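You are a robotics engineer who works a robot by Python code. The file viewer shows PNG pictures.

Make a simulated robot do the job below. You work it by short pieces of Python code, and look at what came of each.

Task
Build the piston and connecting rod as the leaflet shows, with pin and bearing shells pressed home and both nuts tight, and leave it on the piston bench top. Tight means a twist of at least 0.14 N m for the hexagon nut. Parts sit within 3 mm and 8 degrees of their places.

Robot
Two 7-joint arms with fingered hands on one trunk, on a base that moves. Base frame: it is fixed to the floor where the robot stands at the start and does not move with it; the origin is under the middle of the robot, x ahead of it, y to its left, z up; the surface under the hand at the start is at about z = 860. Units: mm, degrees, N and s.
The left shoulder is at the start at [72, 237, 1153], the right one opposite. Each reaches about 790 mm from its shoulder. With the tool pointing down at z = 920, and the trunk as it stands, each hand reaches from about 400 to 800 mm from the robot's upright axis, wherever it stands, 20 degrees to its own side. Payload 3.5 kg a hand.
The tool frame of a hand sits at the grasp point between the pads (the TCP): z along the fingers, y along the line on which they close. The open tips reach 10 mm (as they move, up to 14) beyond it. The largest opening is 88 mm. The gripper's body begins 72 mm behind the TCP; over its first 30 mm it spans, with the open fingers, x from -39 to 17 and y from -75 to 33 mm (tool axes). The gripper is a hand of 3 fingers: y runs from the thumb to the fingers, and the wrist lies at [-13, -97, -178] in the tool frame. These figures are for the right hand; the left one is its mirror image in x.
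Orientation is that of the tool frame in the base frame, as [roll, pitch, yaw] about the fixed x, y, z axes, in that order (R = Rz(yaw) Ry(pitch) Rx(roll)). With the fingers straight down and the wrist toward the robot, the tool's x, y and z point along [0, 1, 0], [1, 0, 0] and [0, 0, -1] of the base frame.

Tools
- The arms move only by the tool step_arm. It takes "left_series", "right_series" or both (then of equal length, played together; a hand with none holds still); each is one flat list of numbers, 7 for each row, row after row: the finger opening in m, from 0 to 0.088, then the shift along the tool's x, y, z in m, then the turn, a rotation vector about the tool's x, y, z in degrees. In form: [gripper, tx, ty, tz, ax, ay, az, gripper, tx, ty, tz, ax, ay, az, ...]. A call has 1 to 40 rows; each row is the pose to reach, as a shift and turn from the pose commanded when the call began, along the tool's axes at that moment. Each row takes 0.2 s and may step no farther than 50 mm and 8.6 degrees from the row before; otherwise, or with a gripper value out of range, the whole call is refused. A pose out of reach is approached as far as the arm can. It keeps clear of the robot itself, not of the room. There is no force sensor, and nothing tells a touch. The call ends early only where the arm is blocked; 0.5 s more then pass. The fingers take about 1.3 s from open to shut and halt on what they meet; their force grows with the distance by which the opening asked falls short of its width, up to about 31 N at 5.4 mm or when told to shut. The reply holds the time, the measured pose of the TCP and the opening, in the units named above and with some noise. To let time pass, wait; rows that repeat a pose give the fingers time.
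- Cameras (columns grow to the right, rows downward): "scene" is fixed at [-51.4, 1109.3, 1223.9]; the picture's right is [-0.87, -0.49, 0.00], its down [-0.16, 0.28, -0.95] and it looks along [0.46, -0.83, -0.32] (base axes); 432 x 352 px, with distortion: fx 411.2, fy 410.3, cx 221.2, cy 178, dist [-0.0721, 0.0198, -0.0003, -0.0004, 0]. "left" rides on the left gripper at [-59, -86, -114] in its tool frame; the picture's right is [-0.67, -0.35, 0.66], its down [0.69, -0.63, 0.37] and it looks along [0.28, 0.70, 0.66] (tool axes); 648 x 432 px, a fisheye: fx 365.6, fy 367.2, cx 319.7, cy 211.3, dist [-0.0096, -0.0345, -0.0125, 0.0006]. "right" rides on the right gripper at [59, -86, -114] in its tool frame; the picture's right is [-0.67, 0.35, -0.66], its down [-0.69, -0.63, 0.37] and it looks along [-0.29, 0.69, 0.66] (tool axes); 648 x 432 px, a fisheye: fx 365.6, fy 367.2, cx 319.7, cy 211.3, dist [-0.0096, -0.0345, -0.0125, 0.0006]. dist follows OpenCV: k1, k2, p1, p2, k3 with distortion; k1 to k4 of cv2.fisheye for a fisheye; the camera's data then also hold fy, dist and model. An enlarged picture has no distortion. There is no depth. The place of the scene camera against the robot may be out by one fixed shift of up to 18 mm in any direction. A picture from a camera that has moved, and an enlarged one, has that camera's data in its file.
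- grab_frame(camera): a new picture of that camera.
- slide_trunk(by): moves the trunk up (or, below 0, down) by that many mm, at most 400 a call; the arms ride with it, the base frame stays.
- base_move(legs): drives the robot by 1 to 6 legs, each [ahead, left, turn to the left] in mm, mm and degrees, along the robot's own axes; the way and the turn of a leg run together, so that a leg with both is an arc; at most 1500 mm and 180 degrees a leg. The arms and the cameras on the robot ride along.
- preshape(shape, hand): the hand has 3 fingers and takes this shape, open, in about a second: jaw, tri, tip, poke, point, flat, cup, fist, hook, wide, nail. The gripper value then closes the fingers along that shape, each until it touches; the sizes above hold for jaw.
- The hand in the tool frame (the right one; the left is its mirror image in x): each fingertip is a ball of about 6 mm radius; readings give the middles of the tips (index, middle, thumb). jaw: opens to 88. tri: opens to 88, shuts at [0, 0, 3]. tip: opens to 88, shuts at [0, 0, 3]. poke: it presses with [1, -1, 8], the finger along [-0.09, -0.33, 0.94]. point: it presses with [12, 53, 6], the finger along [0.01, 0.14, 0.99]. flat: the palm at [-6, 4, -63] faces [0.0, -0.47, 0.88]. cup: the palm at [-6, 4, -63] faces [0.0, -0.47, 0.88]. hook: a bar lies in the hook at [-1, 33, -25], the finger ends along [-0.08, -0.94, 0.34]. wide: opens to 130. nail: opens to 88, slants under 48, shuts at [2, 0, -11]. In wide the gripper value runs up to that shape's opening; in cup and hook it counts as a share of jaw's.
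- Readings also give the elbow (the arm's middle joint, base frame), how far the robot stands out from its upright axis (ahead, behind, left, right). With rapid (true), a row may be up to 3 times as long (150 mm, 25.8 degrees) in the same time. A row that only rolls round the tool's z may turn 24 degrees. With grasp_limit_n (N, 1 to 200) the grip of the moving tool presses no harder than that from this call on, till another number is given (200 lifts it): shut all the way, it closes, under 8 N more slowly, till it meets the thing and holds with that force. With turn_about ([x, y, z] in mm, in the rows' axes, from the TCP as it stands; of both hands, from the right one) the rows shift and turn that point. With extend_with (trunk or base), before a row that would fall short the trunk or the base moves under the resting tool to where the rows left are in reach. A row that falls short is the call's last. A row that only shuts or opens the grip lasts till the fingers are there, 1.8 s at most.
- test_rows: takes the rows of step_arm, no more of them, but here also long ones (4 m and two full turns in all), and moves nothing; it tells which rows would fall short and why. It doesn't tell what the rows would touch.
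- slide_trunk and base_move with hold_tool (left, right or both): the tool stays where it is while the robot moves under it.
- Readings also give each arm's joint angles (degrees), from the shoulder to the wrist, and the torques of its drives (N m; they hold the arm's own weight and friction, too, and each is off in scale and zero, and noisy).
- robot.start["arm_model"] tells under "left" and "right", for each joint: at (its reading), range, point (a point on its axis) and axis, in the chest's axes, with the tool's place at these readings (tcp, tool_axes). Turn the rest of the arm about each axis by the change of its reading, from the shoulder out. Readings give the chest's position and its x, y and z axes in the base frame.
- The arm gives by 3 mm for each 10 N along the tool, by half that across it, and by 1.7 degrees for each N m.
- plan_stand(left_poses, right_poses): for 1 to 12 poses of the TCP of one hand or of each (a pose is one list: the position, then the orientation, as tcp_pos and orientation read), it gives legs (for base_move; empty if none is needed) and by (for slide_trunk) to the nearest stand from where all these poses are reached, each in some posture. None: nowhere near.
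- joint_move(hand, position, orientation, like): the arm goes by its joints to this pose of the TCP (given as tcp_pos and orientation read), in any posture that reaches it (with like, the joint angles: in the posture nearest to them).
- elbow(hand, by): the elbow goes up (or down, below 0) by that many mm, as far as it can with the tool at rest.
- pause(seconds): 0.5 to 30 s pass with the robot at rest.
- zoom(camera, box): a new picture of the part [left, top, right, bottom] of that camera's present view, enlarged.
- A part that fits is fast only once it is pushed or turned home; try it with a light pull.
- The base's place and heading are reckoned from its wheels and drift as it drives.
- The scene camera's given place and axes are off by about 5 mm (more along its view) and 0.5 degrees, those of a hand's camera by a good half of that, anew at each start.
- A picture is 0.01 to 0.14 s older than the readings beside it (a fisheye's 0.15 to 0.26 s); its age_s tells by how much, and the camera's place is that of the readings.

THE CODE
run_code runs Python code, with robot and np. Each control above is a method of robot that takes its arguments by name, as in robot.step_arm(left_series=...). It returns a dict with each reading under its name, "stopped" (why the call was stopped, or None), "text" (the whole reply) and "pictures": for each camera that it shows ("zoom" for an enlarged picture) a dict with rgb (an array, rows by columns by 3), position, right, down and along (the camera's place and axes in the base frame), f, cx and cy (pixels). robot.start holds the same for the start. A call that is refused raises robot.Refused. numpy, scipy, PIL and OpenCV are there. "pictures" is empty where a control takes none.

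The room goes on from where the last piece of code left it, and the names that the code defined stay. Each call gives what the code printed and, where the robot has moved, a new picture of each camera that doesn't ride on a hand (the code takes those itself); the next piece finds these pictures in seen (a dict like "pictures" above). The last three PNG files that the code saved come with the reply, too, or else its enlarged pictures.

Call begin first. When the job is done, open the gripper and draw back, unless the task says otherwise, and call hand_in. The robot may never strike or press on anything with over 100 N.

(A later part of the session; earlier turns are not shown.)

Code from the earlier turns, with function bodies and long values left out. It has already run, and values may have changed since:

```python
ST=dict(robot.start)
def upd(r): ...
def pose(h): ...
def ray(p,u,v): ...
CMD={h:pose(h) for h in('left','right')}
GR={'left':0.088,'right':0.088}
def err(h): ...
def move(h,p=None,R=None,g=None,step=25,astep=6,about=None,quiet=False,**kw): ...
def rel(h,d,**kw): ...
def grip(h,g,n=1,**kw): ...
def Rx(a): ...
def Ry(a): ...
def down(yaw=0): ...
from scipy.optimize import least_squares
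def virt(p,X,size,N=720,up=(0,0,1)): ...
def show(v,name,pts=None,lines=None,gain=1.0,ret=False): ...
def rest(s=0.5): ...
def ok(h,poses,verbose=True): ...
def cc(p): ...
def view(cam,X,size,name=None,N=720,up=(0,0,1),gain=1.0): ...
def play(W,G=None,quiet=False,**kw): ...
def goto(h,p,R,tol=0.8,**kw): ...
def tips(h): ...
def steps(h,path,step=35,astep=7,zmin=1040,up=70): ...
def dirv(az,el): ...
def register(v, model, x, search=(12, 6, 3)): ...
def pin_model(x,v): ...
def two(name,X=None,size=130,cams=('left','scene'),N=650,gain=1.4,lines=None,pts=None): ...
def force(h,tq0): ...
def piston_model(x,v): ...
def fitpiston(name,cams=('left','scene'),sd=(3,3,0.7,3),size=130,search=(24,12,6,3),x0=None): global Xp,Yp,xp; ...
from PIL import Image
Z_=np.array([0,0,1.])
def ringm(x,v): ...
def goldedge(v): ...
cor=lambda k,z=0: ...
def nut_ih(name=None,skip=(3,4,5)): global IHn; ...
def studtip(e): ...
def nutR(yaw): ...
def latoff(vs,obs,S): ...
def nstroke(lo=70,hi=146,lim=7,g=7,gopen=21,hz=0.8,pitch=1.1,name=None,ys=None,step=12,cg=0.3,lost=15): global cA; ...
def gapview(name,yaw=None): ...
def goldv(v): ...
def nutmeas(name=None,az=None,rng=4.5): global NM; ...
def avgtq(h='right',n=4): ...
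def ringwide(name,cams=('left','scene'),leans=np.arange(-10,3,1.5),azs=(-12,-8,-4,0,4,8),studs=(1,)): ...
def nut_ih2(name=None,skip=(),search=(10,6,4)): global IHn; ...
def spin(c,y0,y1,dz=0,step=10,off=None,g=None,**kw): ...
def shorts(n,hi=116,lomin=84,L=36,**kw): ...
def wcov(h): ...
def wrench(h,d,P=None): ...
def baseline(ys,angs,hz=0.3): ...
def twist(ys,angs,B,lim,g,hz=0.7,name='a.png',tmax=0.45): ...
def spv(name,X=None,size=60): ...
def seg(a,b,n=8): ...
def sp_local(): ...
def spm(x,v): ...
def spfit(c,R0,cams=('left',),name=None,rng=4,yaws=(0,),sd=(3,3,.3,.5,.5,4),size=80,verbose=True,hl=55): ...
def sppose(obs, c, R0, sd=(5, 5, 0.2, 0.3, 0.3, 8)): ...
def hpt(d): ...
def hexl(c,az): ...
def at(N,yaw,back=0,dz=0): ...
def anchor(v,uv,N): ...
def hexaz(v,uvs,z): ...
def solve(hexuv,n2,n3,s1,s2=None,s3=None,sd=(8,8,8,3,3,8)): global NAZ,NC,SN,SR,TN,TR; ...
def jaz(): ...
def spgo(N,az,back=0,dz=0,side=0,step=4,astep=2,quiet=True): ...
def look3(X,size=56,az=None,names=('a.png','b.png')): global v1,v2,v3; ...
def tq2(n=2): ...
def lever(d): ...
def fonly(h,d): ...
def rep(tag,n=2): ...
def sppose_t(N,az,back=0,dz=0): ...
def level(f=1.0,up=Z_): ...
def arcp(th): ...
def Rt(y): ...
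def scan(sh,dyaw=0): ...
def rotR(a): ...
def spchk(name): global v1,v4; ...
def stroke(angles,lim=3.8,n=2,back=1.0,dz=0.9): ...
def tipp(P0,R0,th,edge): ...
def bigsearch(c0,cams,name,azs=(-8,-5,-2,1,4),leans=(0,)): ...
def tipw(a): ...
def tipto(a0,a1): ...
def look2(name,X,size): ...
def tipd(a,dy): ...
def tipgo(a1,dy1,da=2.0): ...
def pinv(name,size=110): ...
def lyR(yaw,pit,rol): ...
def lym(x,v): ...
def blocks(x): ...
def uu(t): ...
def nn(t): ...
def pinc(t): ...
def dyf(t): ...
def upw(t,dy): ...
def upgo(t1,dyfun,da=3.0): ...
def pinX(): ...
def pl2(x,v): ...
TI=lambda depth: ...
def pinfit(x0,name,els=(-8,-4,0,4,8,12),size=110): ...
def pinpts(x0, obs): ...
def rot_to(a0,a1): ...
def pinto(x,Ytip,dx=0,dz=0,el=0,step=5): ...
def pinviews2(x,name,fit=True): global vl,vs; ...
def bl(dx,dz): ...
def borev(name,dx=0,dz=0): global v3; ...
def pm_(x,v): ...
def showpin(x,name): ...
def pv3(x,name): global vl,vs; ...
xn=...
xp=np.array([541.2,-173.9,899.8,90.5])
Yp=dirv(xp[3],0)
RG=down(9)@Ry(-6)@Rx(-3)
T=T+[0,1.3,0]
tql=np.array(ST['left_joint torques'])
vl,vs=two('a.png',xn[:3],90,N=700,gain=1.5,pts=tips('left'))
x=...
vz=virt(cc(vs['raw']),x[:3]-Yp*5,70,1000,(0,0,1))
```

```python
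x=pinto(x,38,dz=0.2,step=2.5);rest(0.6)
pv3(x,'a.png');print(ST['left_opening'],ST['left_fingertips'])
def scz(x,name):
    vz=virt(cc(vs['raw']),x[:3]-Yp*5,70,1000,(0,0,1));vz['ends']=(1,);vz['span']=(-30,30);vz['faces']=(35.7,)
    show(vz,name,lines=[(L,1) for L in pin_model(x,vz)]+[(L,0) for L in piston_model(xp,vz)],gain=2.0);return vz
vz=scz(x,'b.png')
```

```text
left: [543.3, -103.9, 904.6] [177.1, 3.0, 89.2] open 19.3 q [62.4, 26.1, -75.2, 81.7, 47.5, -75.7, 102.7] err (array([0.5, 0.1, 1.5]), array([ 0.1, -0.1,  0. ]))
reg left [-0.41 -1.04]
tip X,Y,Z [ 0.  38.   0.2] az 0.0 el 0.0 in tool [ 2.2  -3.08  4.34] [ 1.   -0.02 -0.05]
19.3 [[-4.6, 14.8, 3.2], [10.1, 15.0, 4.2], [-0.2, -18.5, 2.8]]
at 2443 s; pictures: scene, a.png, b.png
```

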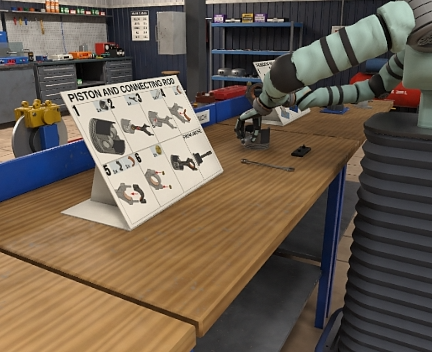

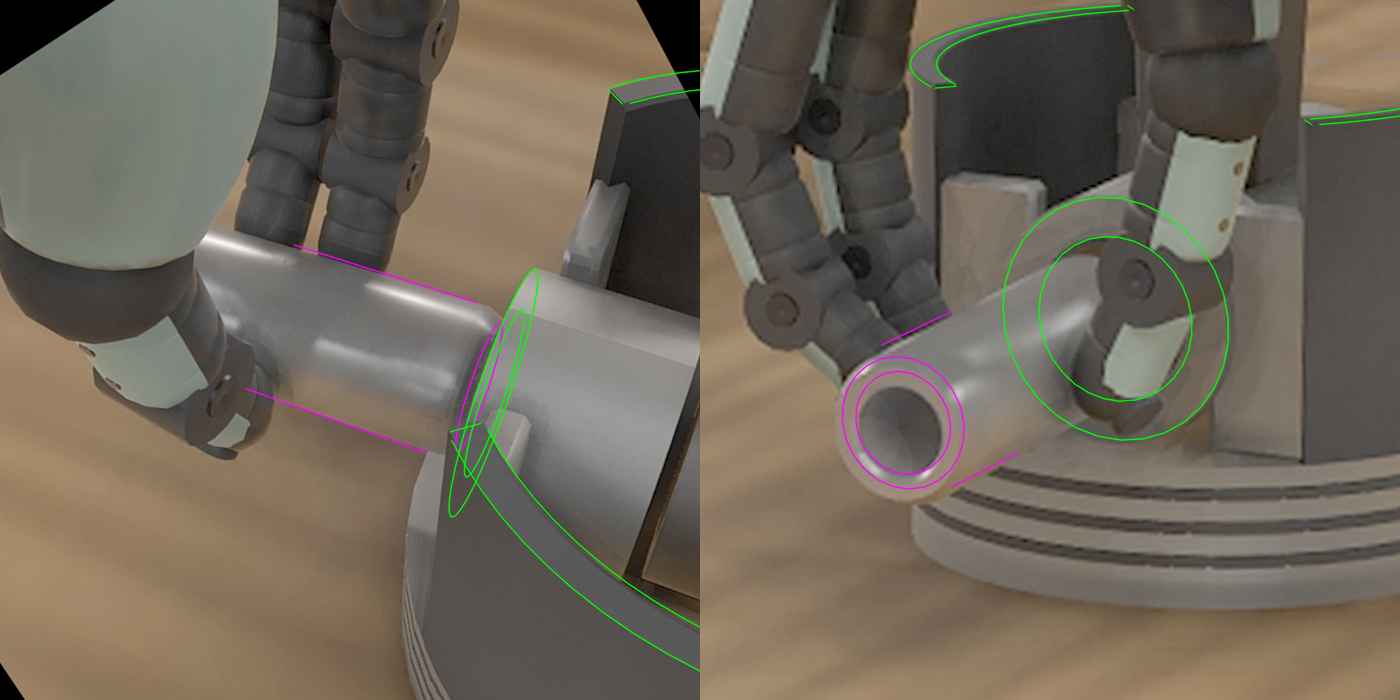

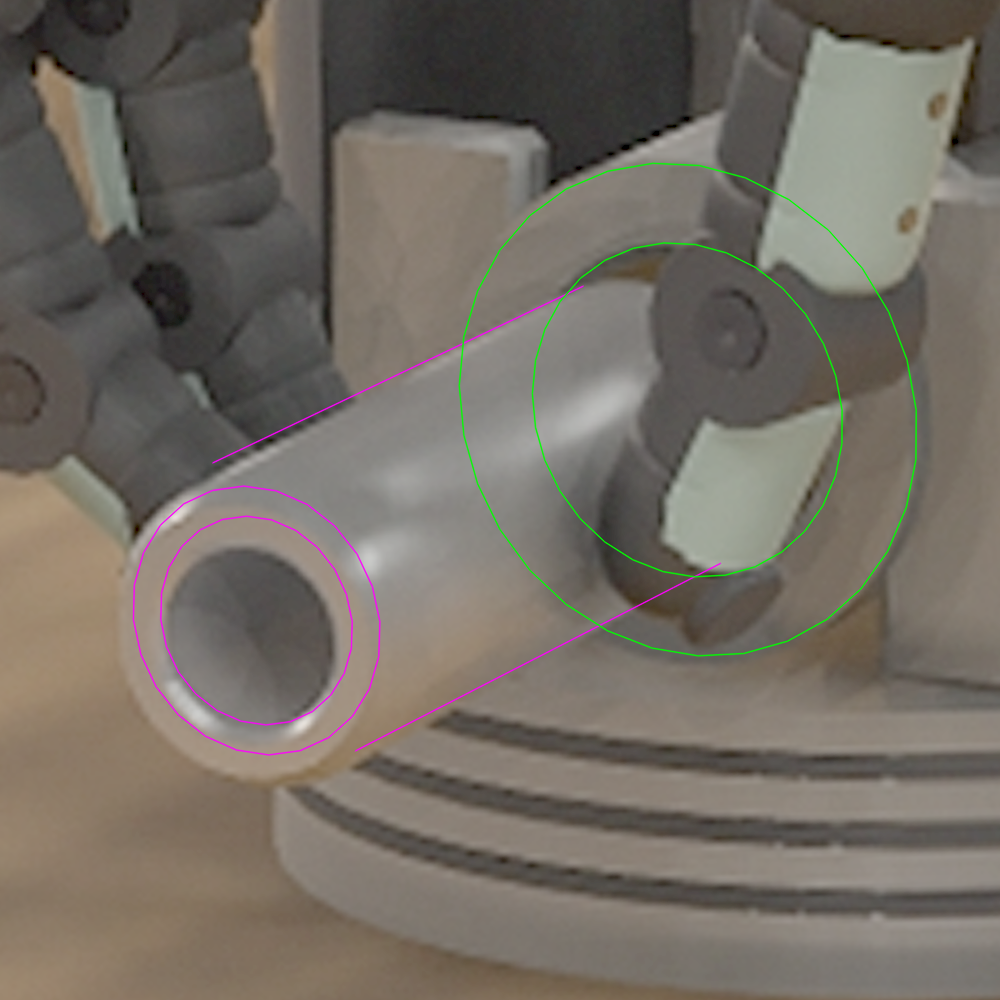

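```python
tql=np.array(ST['left_joint torques'])
rel('left',-Yp*7+[0,0,0.4],step=1.5,quiet=True);x[:3]+=-Yp*7;rest(0.5)
print(force('left',tql),ST['left_fingertips'])
def pv4(x,name):
    global vl,vs
    c=xp[:3]+Yp*45
    vl=view('left',c,110,None,N=700);vs=view('scene',c,110,None,N=700)
    vl['ends']=();vl['span']=(min(25,max(-30,40-(x[:3]-xp[:3])@Yp)),30);vs['ends']=(1,);vs['span']=(8,30)
    vl['faces']=(35.7,);vs['faces']=(35.7,);showpin(x,name)
pv4(x,'a.png')
```

```text
[ 0.79 -0.34 -0.8 ] [[-4.6, 14.8, 3.2], [10.1, 15.0, 4.2], [-0.2, -18.5, 2.8]]
tip X,Y,Z [ 0.  31.   0.2] az 0.0 el 0.0 in tool [ 1.73 -1.03  2.76] [ 1.   -0.02 -0.05]
at 2445 s; pictures: scene, a.png
```

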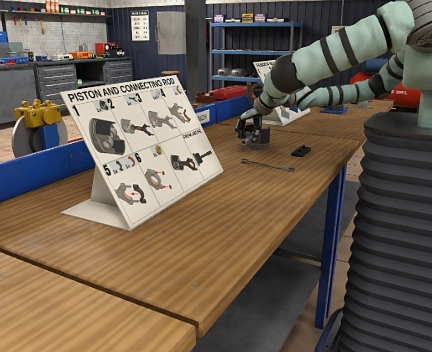

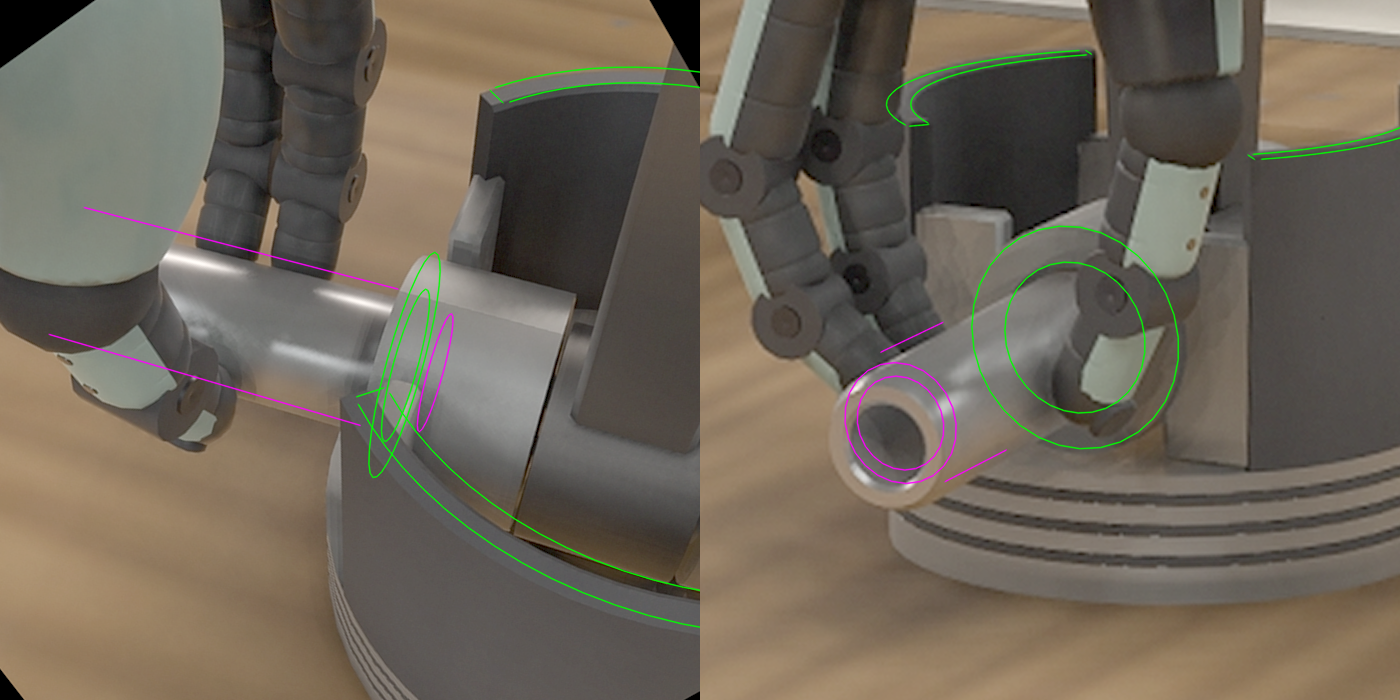

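```python
t,R=pose('left');camL=t+R@np.array([-59,-86,-114]);print('left cam',camL,'right tips',tips('right'))
p=robot.grab_frame(camera='right')['pictures']['right']
Image.fromarray(p['rgb']).resize((1296,864),Image.LANCZOS).save('b.png')
```

```text
left cam [ 449.11 -162.4  1015.34] right tips [[ 586.34 -176.05 1048.12]
 [ 584.58 -171.7  1034.46]
 [ 493.12 -171.86 1044.19]]
at 2445 s; pictures: b.png
```

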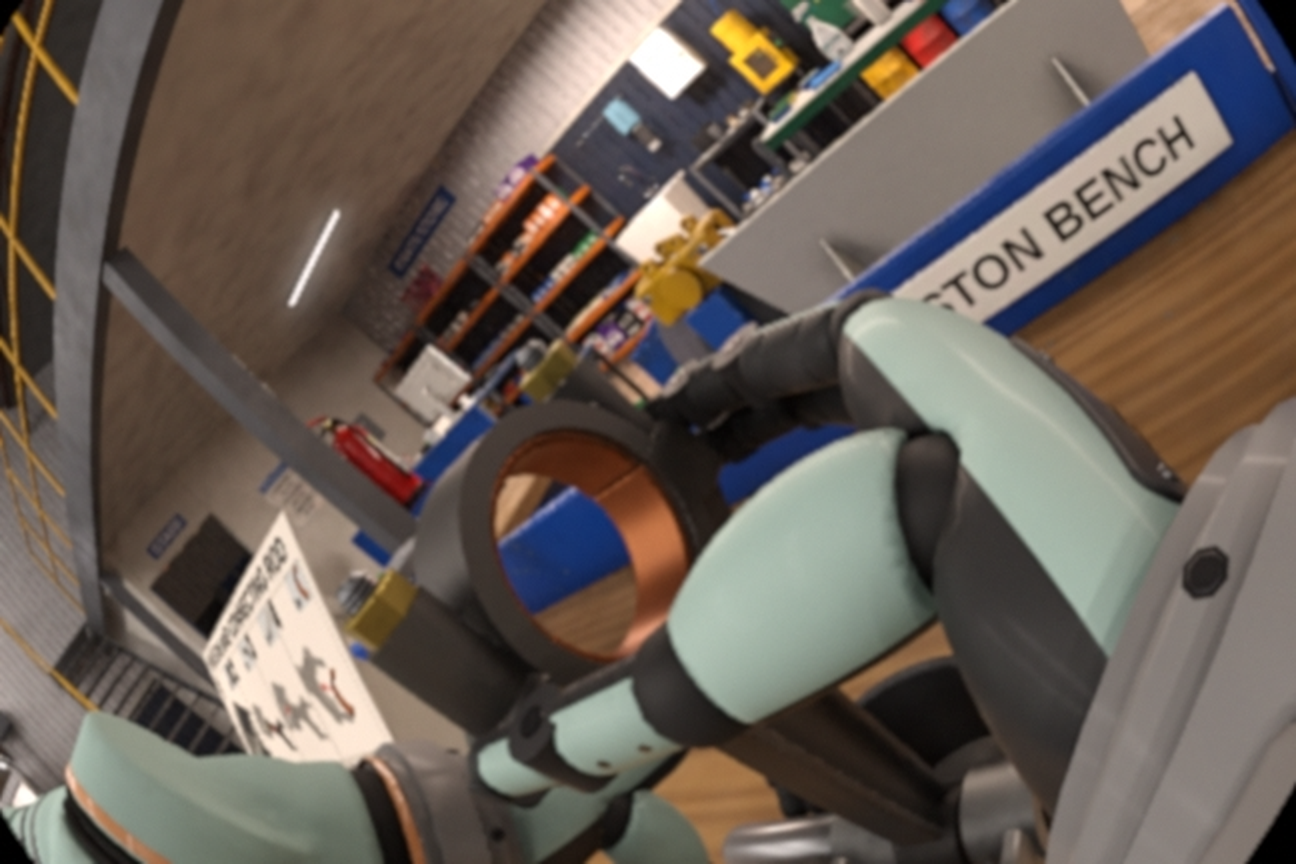

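```python
rel('left',-Yp*2+[0,0,1.0],step=1.5,quiet=True)
rel('left',-Yp*11,step=1.8,quiet=True);x[:3]+=-Yp*13;rest(0.5)
print(force('left',tql),ST['left_fingertips'])
pv4(x,'a.png')
```

```text
[-1.02 -1.38 -3.63] [[-5.7, 14.0, 2.7], [8.8, 14.8, 4.2], [0.8, -17.6, 3.2]]
tip X,Y,Z [ 0.  18.   0.2] az 0.0 el 0.0 in tool [ 1.12 -1.11  6.5 ] [ 1.   -0.02 -0.05]
at 2448 s; pictures: scene, a.png
```

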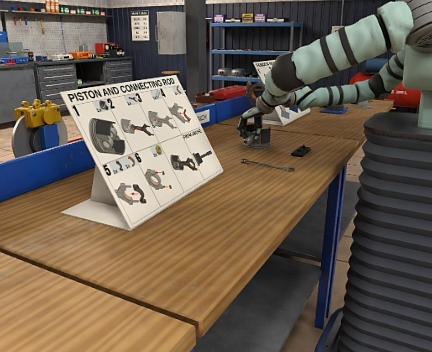

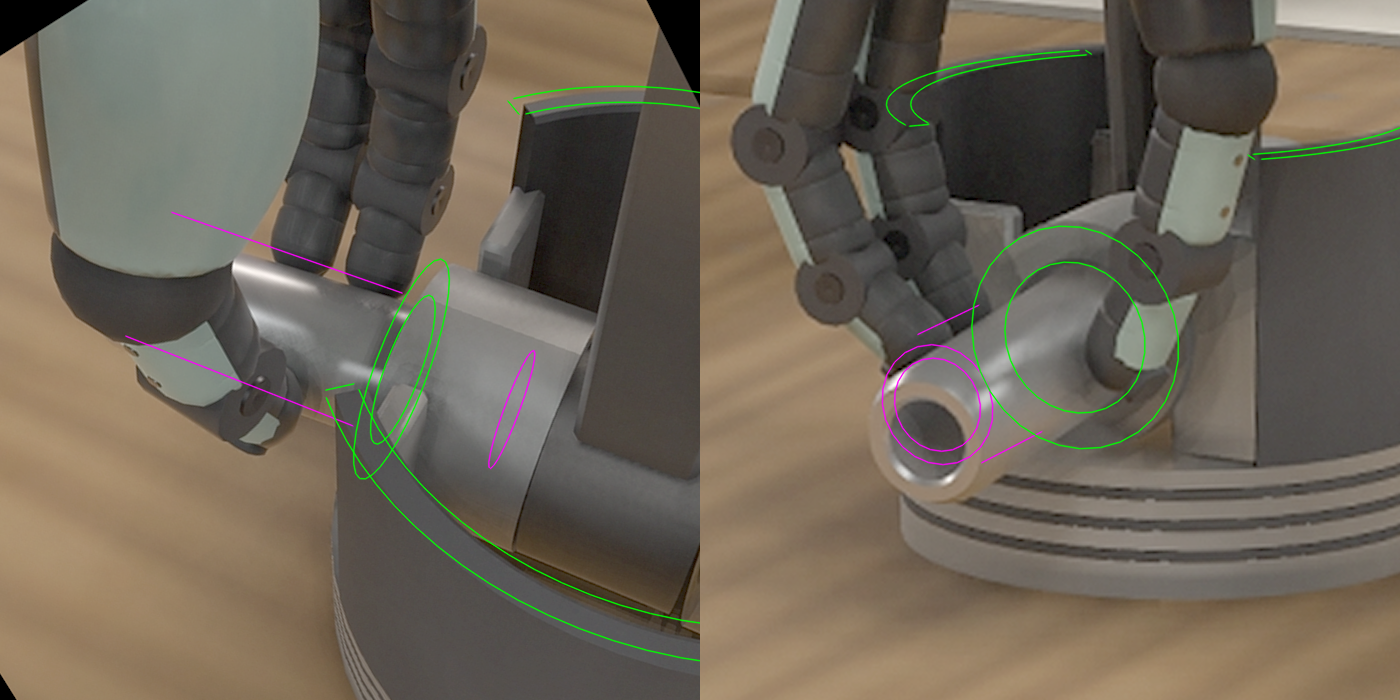

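```python
vl0,vs0=vl,vs
vs_=fitpiston('b.png',('scene','right','left'),x0=xp+[0,-3,0,0],sd=(1.5,2,0.3,1.5));print(xp)
vl,vs=vl0,vs0
register(vl,pm_,xp,search=(22,12,6,3))
def pinin(x0,obs):
    # nose tied to the bore axis
    def mk(y):
        nose=xp[:3]+Yp*y[0];aa=dirv(y[1],y[2]);return np.r_[nose+aa*34,y[1],y[2]]
    def f(y):
        x=mk(y);c=x[:3];aa=dirv(x[3],x[4]);r=[(y[1]-xp[3])/2.5]
        for v,u_,v_,k in obs:
            o,d=ray(v,u_,v_)
            if k=='S':
                n=np.cross(d,aa);n/=np.linalg.norm(n);r.append(abs((c-o)@n)-11)
            else:
                e=c+aa*34-o;r+=list(e-d*(e@d))
        return r
    s=least_squares(f,x0);print(s.x,np.round(s.fun,1));return mk(s.x)
x=pinin([23,xp[3],-4],[(vl,238,257,'S'),(vl,400,300,'S'),(vs,227,440,'R'),(vs,205,366,'S'),(vs,365,282,'S'),(vs,270,494,'S')])
showpin(x,'a.png');print(tips('left'))
```

```text
fit [ 541.73 -176.58  899.62   88.2 ] inl 0.78
[ 541.73 -176.58  899.62   88.2 ]
reg left [-1.26  0.34]
[16.09 88.33 -5.73] [ 0.1 -1.3 -0.1 -0.3 -0.2 -0.   0.6 -2.1 -0.6]
tip X,Y,Z [-0.   16.09  0.  ] az 0.1 el -5.7 in tool [-3.43  1.21 10.64] [1.   0.01 0.05]
[[ 555.55 -128.66  904.93]
 [ 556.6  -114.27  902.74]
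 [ 524.1  -121.9   902.45]]
at 2448 s; pictures: b.png, a.png
```

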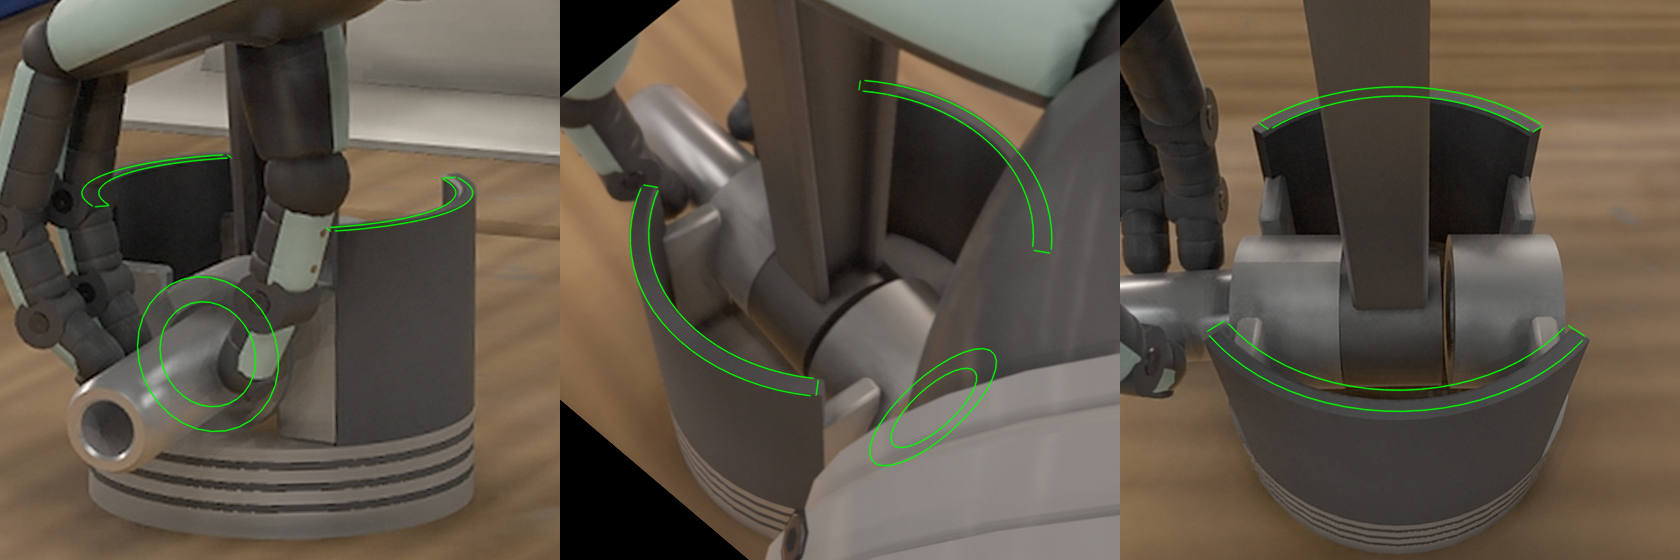

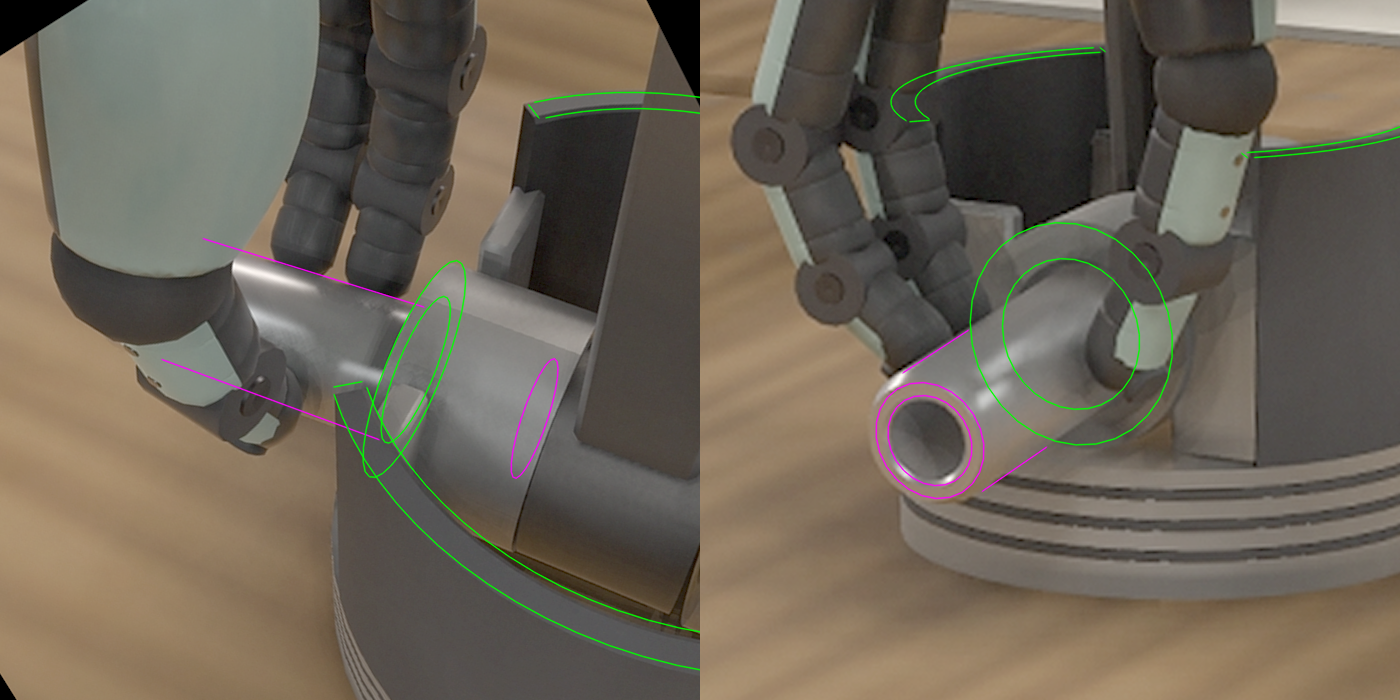

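```python
xp=np.array([541.3,-176.6,899.6,90.0]);Yp=dirv(xp[3],0);Xp=np.cross(Yp,Z_)
p,R=CMD['left'];print(p)
grip('left',29,2,quiet=True)
R2=down(0)@Ry(-10)@Rx(-3)
p2=p+[0,19.5,-7.0]
if ok('left',[(p2,R2)]):
    move('left',p+[0,10,-2],R2,step=10,quiet=True);move('left',p2,R2,step=6,quiet=True)
    grip('left',17,3,quiet=True,grasp_limit_n=5);print(ST['left_opening'],ST['left_fingertips'],tips('left'))
x=np.r_[xp[:3]+Yp*21.5+dirv(90,-5)*34,90,-5]
pv4(x,'a.png')
```

```text
[ 542.97 -123.96  904.46]
20.1 [[-5.5, 16.4, 2.9], [9.2, 15.3, 2.9], [0.3, -17.5, 2.7]] [[ 558.52 -108.09  897.32]
 [ 557.45  -93.61  894.78]
 [ 524.66 -102.58  894.79]]
tip X,Y,Z [-0.  21.5  0. ] az 0.0 el -5.0 in tool [-18.36  -0.92   4.89] [ 1.    0.   -0.08]
at 2453 s; pictures: scene, a.png
```

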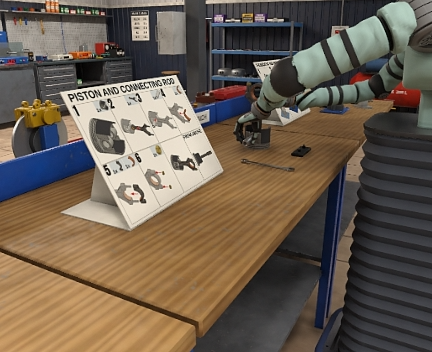

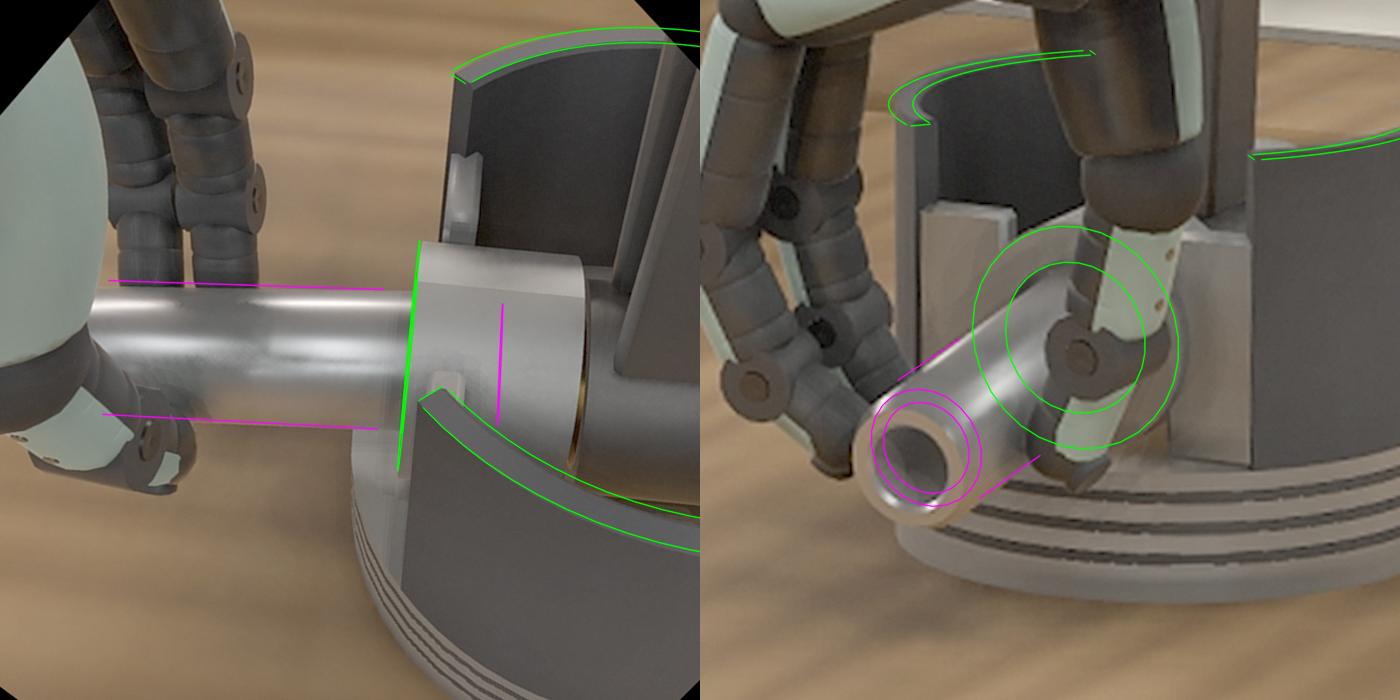

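```python
p,R=CMD['left'];tql=np.array(ST['left_joint torques'])
W=[(p+np.array(d),R) for d in([0,0,2.5],[0,-0.5,4.8],[0,-3,5.2],[0,-6,5.4],[0,-9,5.6],[0,-12,5.8])]
play({'left':W},quiet=True);print(force('left',tql),ST['left_fingertips'])
x=np.r_[xp[:3]+Yp*(14+34),90,0]
pv4(x,'a.png')
```

```text
[ 1.15 -0.58 -0.94] [[-5.0, 15.6, 4.2], [8.5, 16.7, 3.6], [0.3, -17.5, 2.7]]
tip X,Y,Z [-0. 14.  0.] az 0.0 el 0.0 in tool [-12.96  -1.56   5.46] [ 0.99  0.01 -0.17]
at 2454 s; pictures: scene, a.png
```

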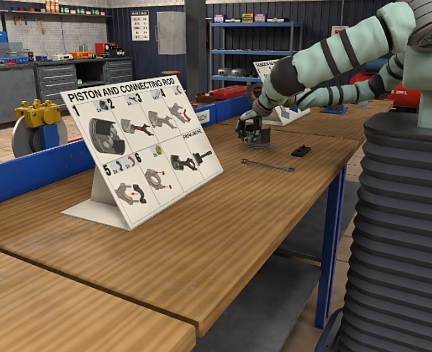

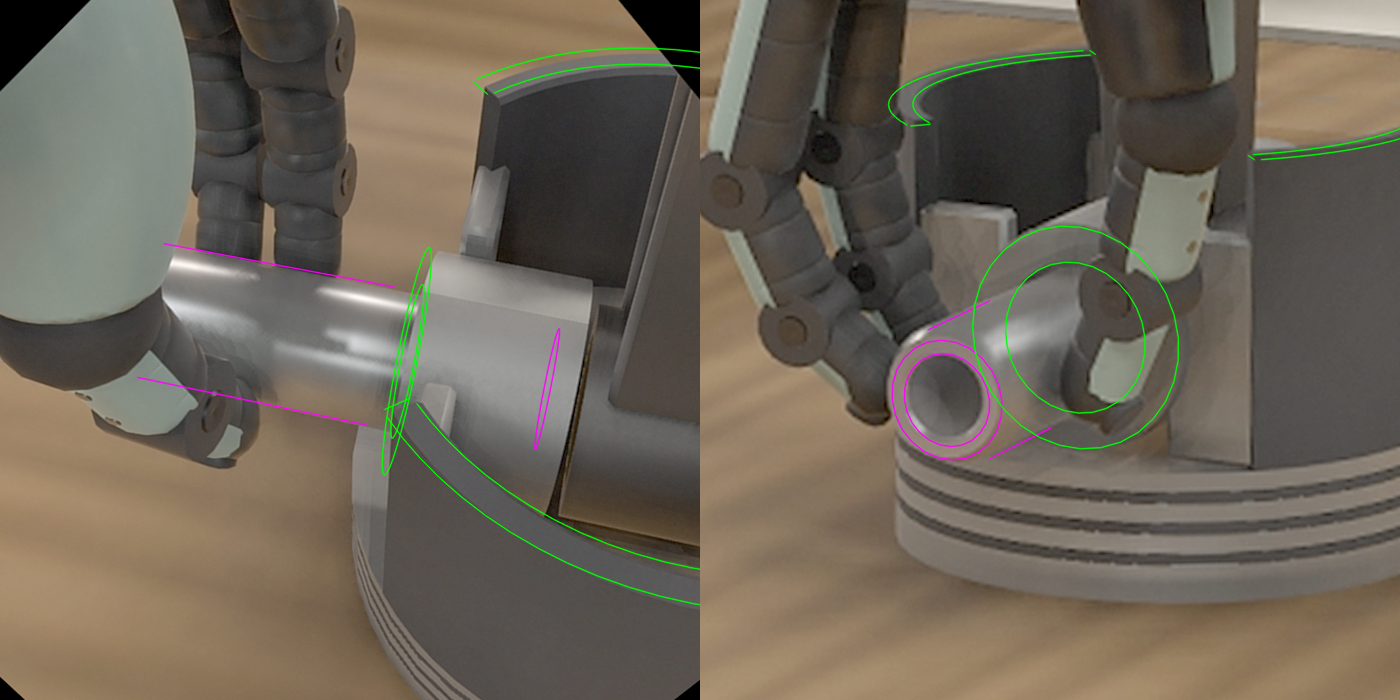

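```python
p,R=CMD['left']
W=[(p+np.array([0,-1.75*k,0.03*k]),R) for k in range(1,8)]
play({'left':W},quiet=True);print(force('left',tql),ST['left_fingertips'])
x=np.r_[xp[:3]+Yp*(1.8+34),90,0]
pv4(x,'a.png')
```

```text
[ 1.62 -1.84 -2.19] [[-5.0, 15.6, 4.2], [8.5, 16.7, 3.6], [0.3, -17.5, 2.7]]
tip X,Y,Z [-0.   1.8  0. ] az 0.0 el 0.0 in tool [-12.79  -1.09   7.01] [ 0.99  0.01 -0.17]
at 2456 s; pictures: scene, a.png
```

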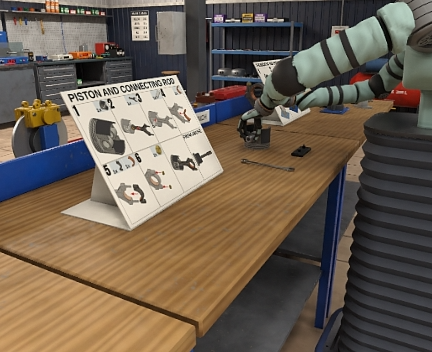

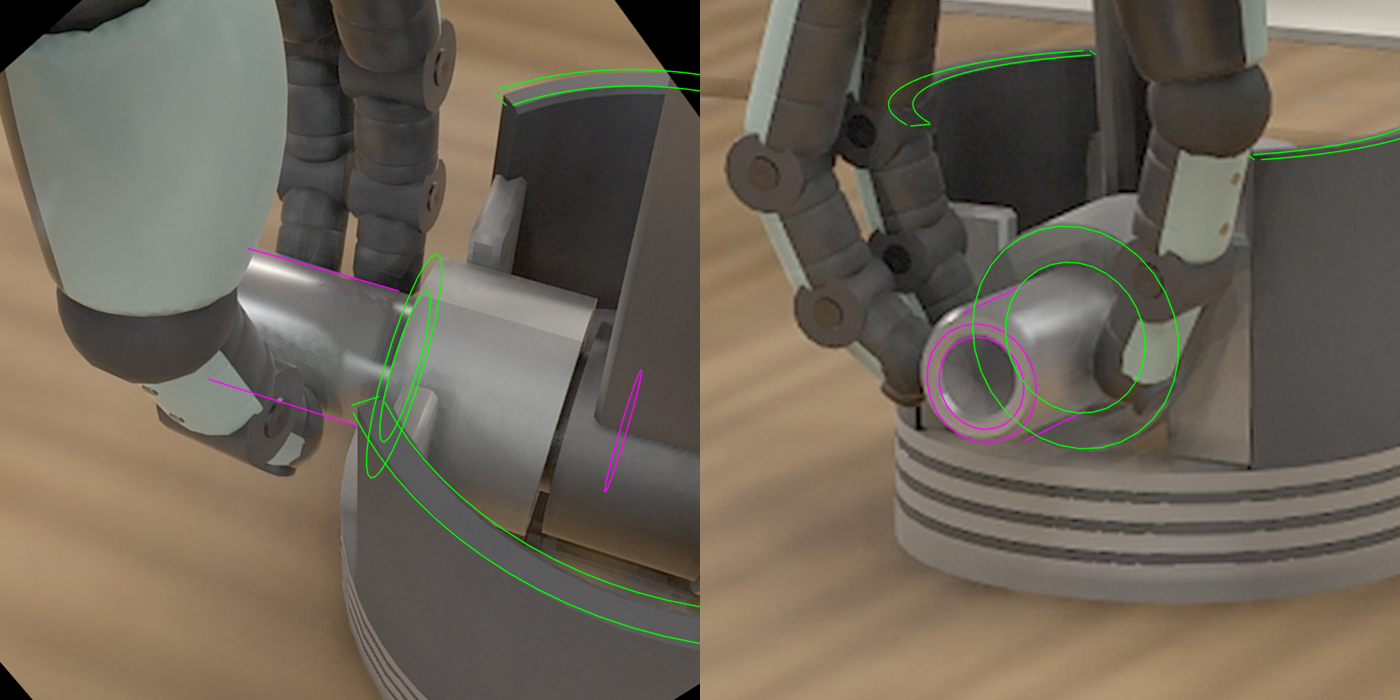

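```python
grip('left',24,1,quiet=True);grip('left',40,2,quiet=True,grasp_limit_n=200)
rel('left',Yp*45+[0,0,15],step=12,quiet=True)
rel('left',Yp*25+[0,0,15],step=15,quiet=True)
r=upd(robot.preshape(shape='poke',hand='left'));print(r['left_fingertips'],r['left_opening']);GR['left']=0.0
RK=down(xp[3]-90)@Ry(-50)@Rx(-10)
PK=np.array([-1.7,0.5,3.0])
tp=lambda Y,dz=0,dx=0: xp[:3]+Yp*Y+Xp*dx+[0,0,dz]-RK@PK
w=[(tp(110,20),RK),(tp(85),RK),(tp(30),RK)]
if ok('left',w):
    steps('left',w[:1],step=15,astep=6,zmin=0);print(ST['left_fingertips'],ST['left_opening'])
    goto('left',tp(84),RK,step=10);rest(0.6)
pv4(x,'a.png');print(tips('left')-xp[:3])
```

```text
[[-1.7, -3.0, 1.7], [8.4, -2.3, -33.6], [-17.3, 7.2, -31.1]] 0.0
left: [539.6, -63.5, 919.8] [170.1, 49.5, 90.1] open 0.0 q [37.3, 39.3, -55.8, 89.1, 20.5, -24.5, 106.2] (array([-0.7, -0.2, -0.3]), array([0.5, 0.1, 0. ])) [211.1, 264.6, 1083.6]
[[-2.6, -0.2, 1.6], [7.7, -3.2, -38.6], [-4.8, -3.7, -35.0]] 0.0
left: [540.3, -88.0, 899.4] [169.9, 50.0, 89.9] open 0.0 q [36.0, 33.0, -54.7, 83.9, 16.6, -23.3, 104.9] err (array([ 0. ,  1.3, -0.7]), array([-0. , -0.1, -0. ])) elbow [212.7, 236.2, 1058.9]
tip X,Y,Z [-0.   1.8  0. ] az 0.0 el 0.0 in tool [-33.81  -5.96  39.87] [ 0.64  0.13 -0.75]
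[[ -0.48  84.87  -0.35]
 [-11.03 122.03  18.16]
 [-10.9  111.22  25.4 ]]
at 2467 s; pictures: scene, a.png
```

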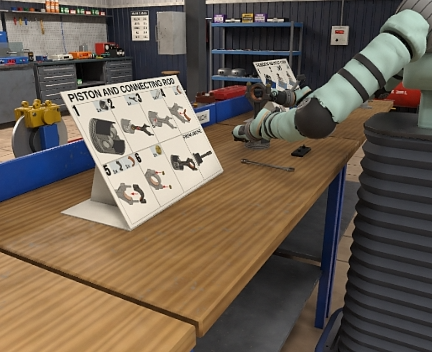

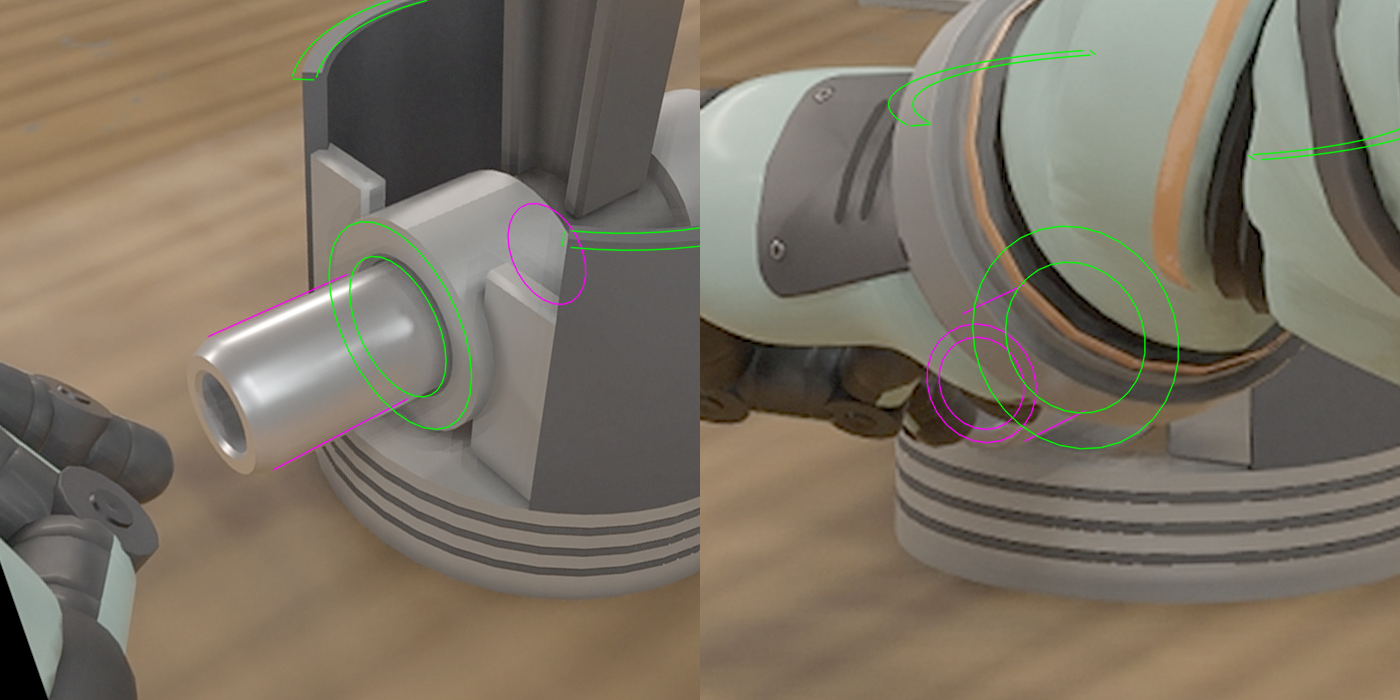

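```python
def pv5(name):
    vl=view('left',xp[:3]+Yp*38,100,None,N=650);vr=view('right',xp[:3]+Yp*5,130,None,N=650)
    vl['faces']=(35.7,);vr['faces']=()
    Image.fromarray(np.hstack([show(v,None,gain=1.6,ret=True,lines=[(L,0) for L in piston_model(xp,v)]) for v in(vl,vr)])).save(name)
    print('errL',err('left')[0],'tip',tips('left')[0]-xp[:3]);return vl,vr
tql=np.array(ST['left_joint torques'])
move('left',tp(74,0.5),RK,step=3,quiet=True);rest(0.5);print(force('left',tql));tql=np.array(ST['left_joint torques']);pv5('a.png')
move('left',tp(62,0.5),RK,step=1.5,quiet=True);rest(0.5);print(force('left',tql));pv5('b.png');
```

```text
[-0.66 -0.38 -0.06]
errL [0.5 0.5 0.7] tip [ 0.12 74.27  1.35]
[ 1.05 -2.5   0.08]
errL [ 0.4  1.6 -0.7] tip [ 0.02 63.37 -0.05]
at 2471 s; pictures: scene, a.png, b.png
```

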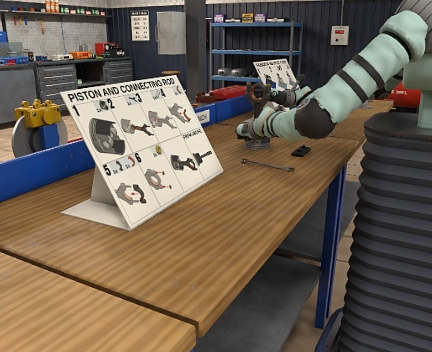

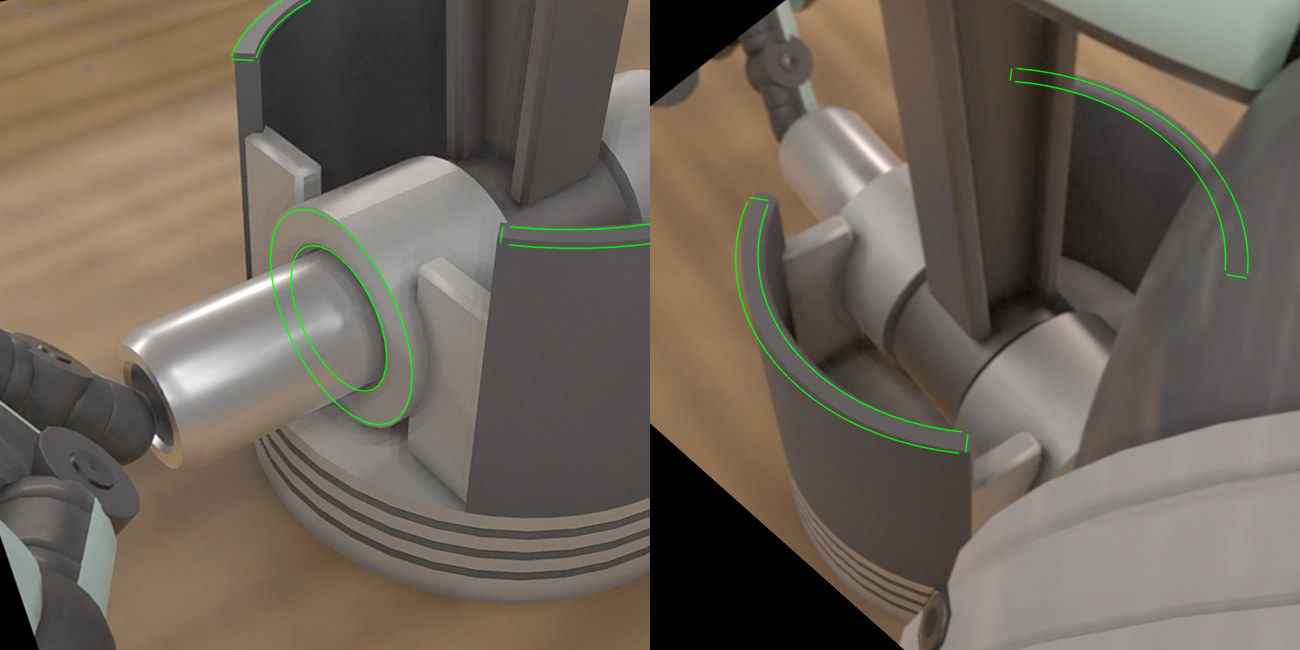

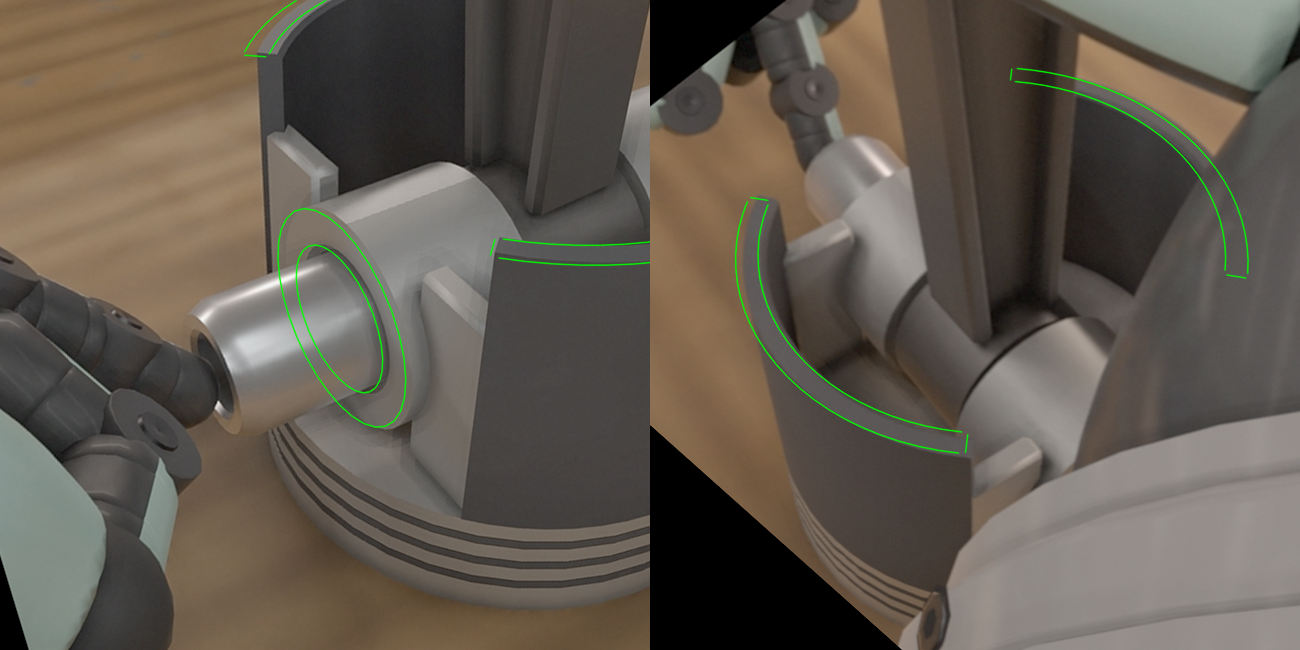

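```python
move('left',tp(56,0.5),RK,step=1.2,quiet=True);rest(0.5);print(force('left',tql));pv5('a.png');
```

```text
[ 1.64 -5.62 -0.47]
errL [-0.4  2.1 -0.2] tip [-0.03 57.33 -0.14]
at 2473 s; pictures: scene, a.png
```

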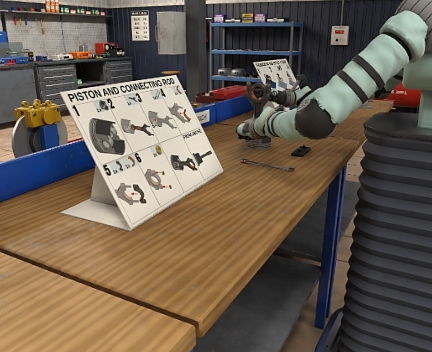

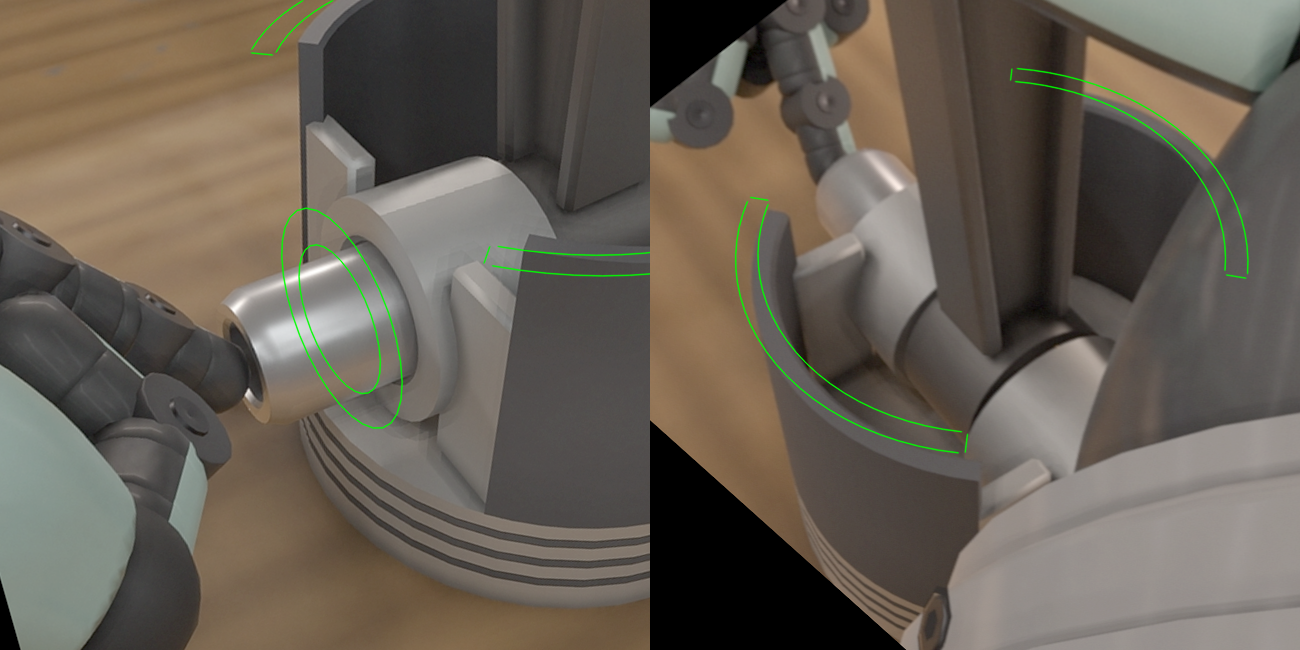

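```python
move('left',tp(75,0.5),RK,step=6,quiet=True)
W=[(tp(110,30),down(0)@Ry(-35)@Rx(-8)),([500,-30,1000],down(-20)@Ry(-10))]
if ok('left',W): steps('left',W,step=20,astep=7,zmin=0)
rest(0.6)
vs_=fitpiston('b.png',('scene','right','left'),x0=xp+[0,-6.5,0,0],sd=(1.5,2,0.3,1.5));print(xp)
x=np.r_[xp[:3]+Yp*(-11+34),xp[3],0]
pv4(x,'a.png')
cB,RBg,_=bigsearch(np.array([539,-173,1048.]),('left','right','scene'),None,azs=(-2,1,4));print(cB,tips('right'))
```

```text
left: [539.6, -61.6, 930.7] [172.0, 35.4, 90.1] open 0.0 q [46.9, 42.1, -63.6, 93.7, 30.1, -41.5, 106.7] (array([-0.7,  1.7,  0.6]), array([-0.4, -0. ,  0.1])) [243.4, 264.7, 1117.3]
left: [498.4, -28.8, 1000.2] [-180.0, 10.3, 69.8] open 0.0 q [72.3, 55.5, -80.4, 105.9, 67.7, -53.1, 77.4] (array([-1.6,  1.2,  0.2]), array([-0.3,  0.1, -0.2])) [280.6, 284.8, 1249.4]
fit [ 540.51 -183.11  900.05   88.65] inl 0.72
[ 540.51 -183.11  900.05   88.65]
tip X,Y,Z [  0. -11.   0.] az 0.0 el 0.0 in tool [-89.22  85.16 118.  ] [ 0.93 -0.32 -0.17]
1.5947420337306177 [ 542. -173. 1048.] 1
('left', 'right', 'scene') big [ 542.34 -173.43 1047.76] rot [ 0.96 -1.75  1.23] score 1.59
[ 542.34 -173.43 1047.76] [[ 586.83 -177.   1049.8 ]
 [ 584.47 -172.6  1034.74]
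 [ 491.62 -172.66 1043.98]]
at 2477 s; pictures: scene, b.png, a.png
```

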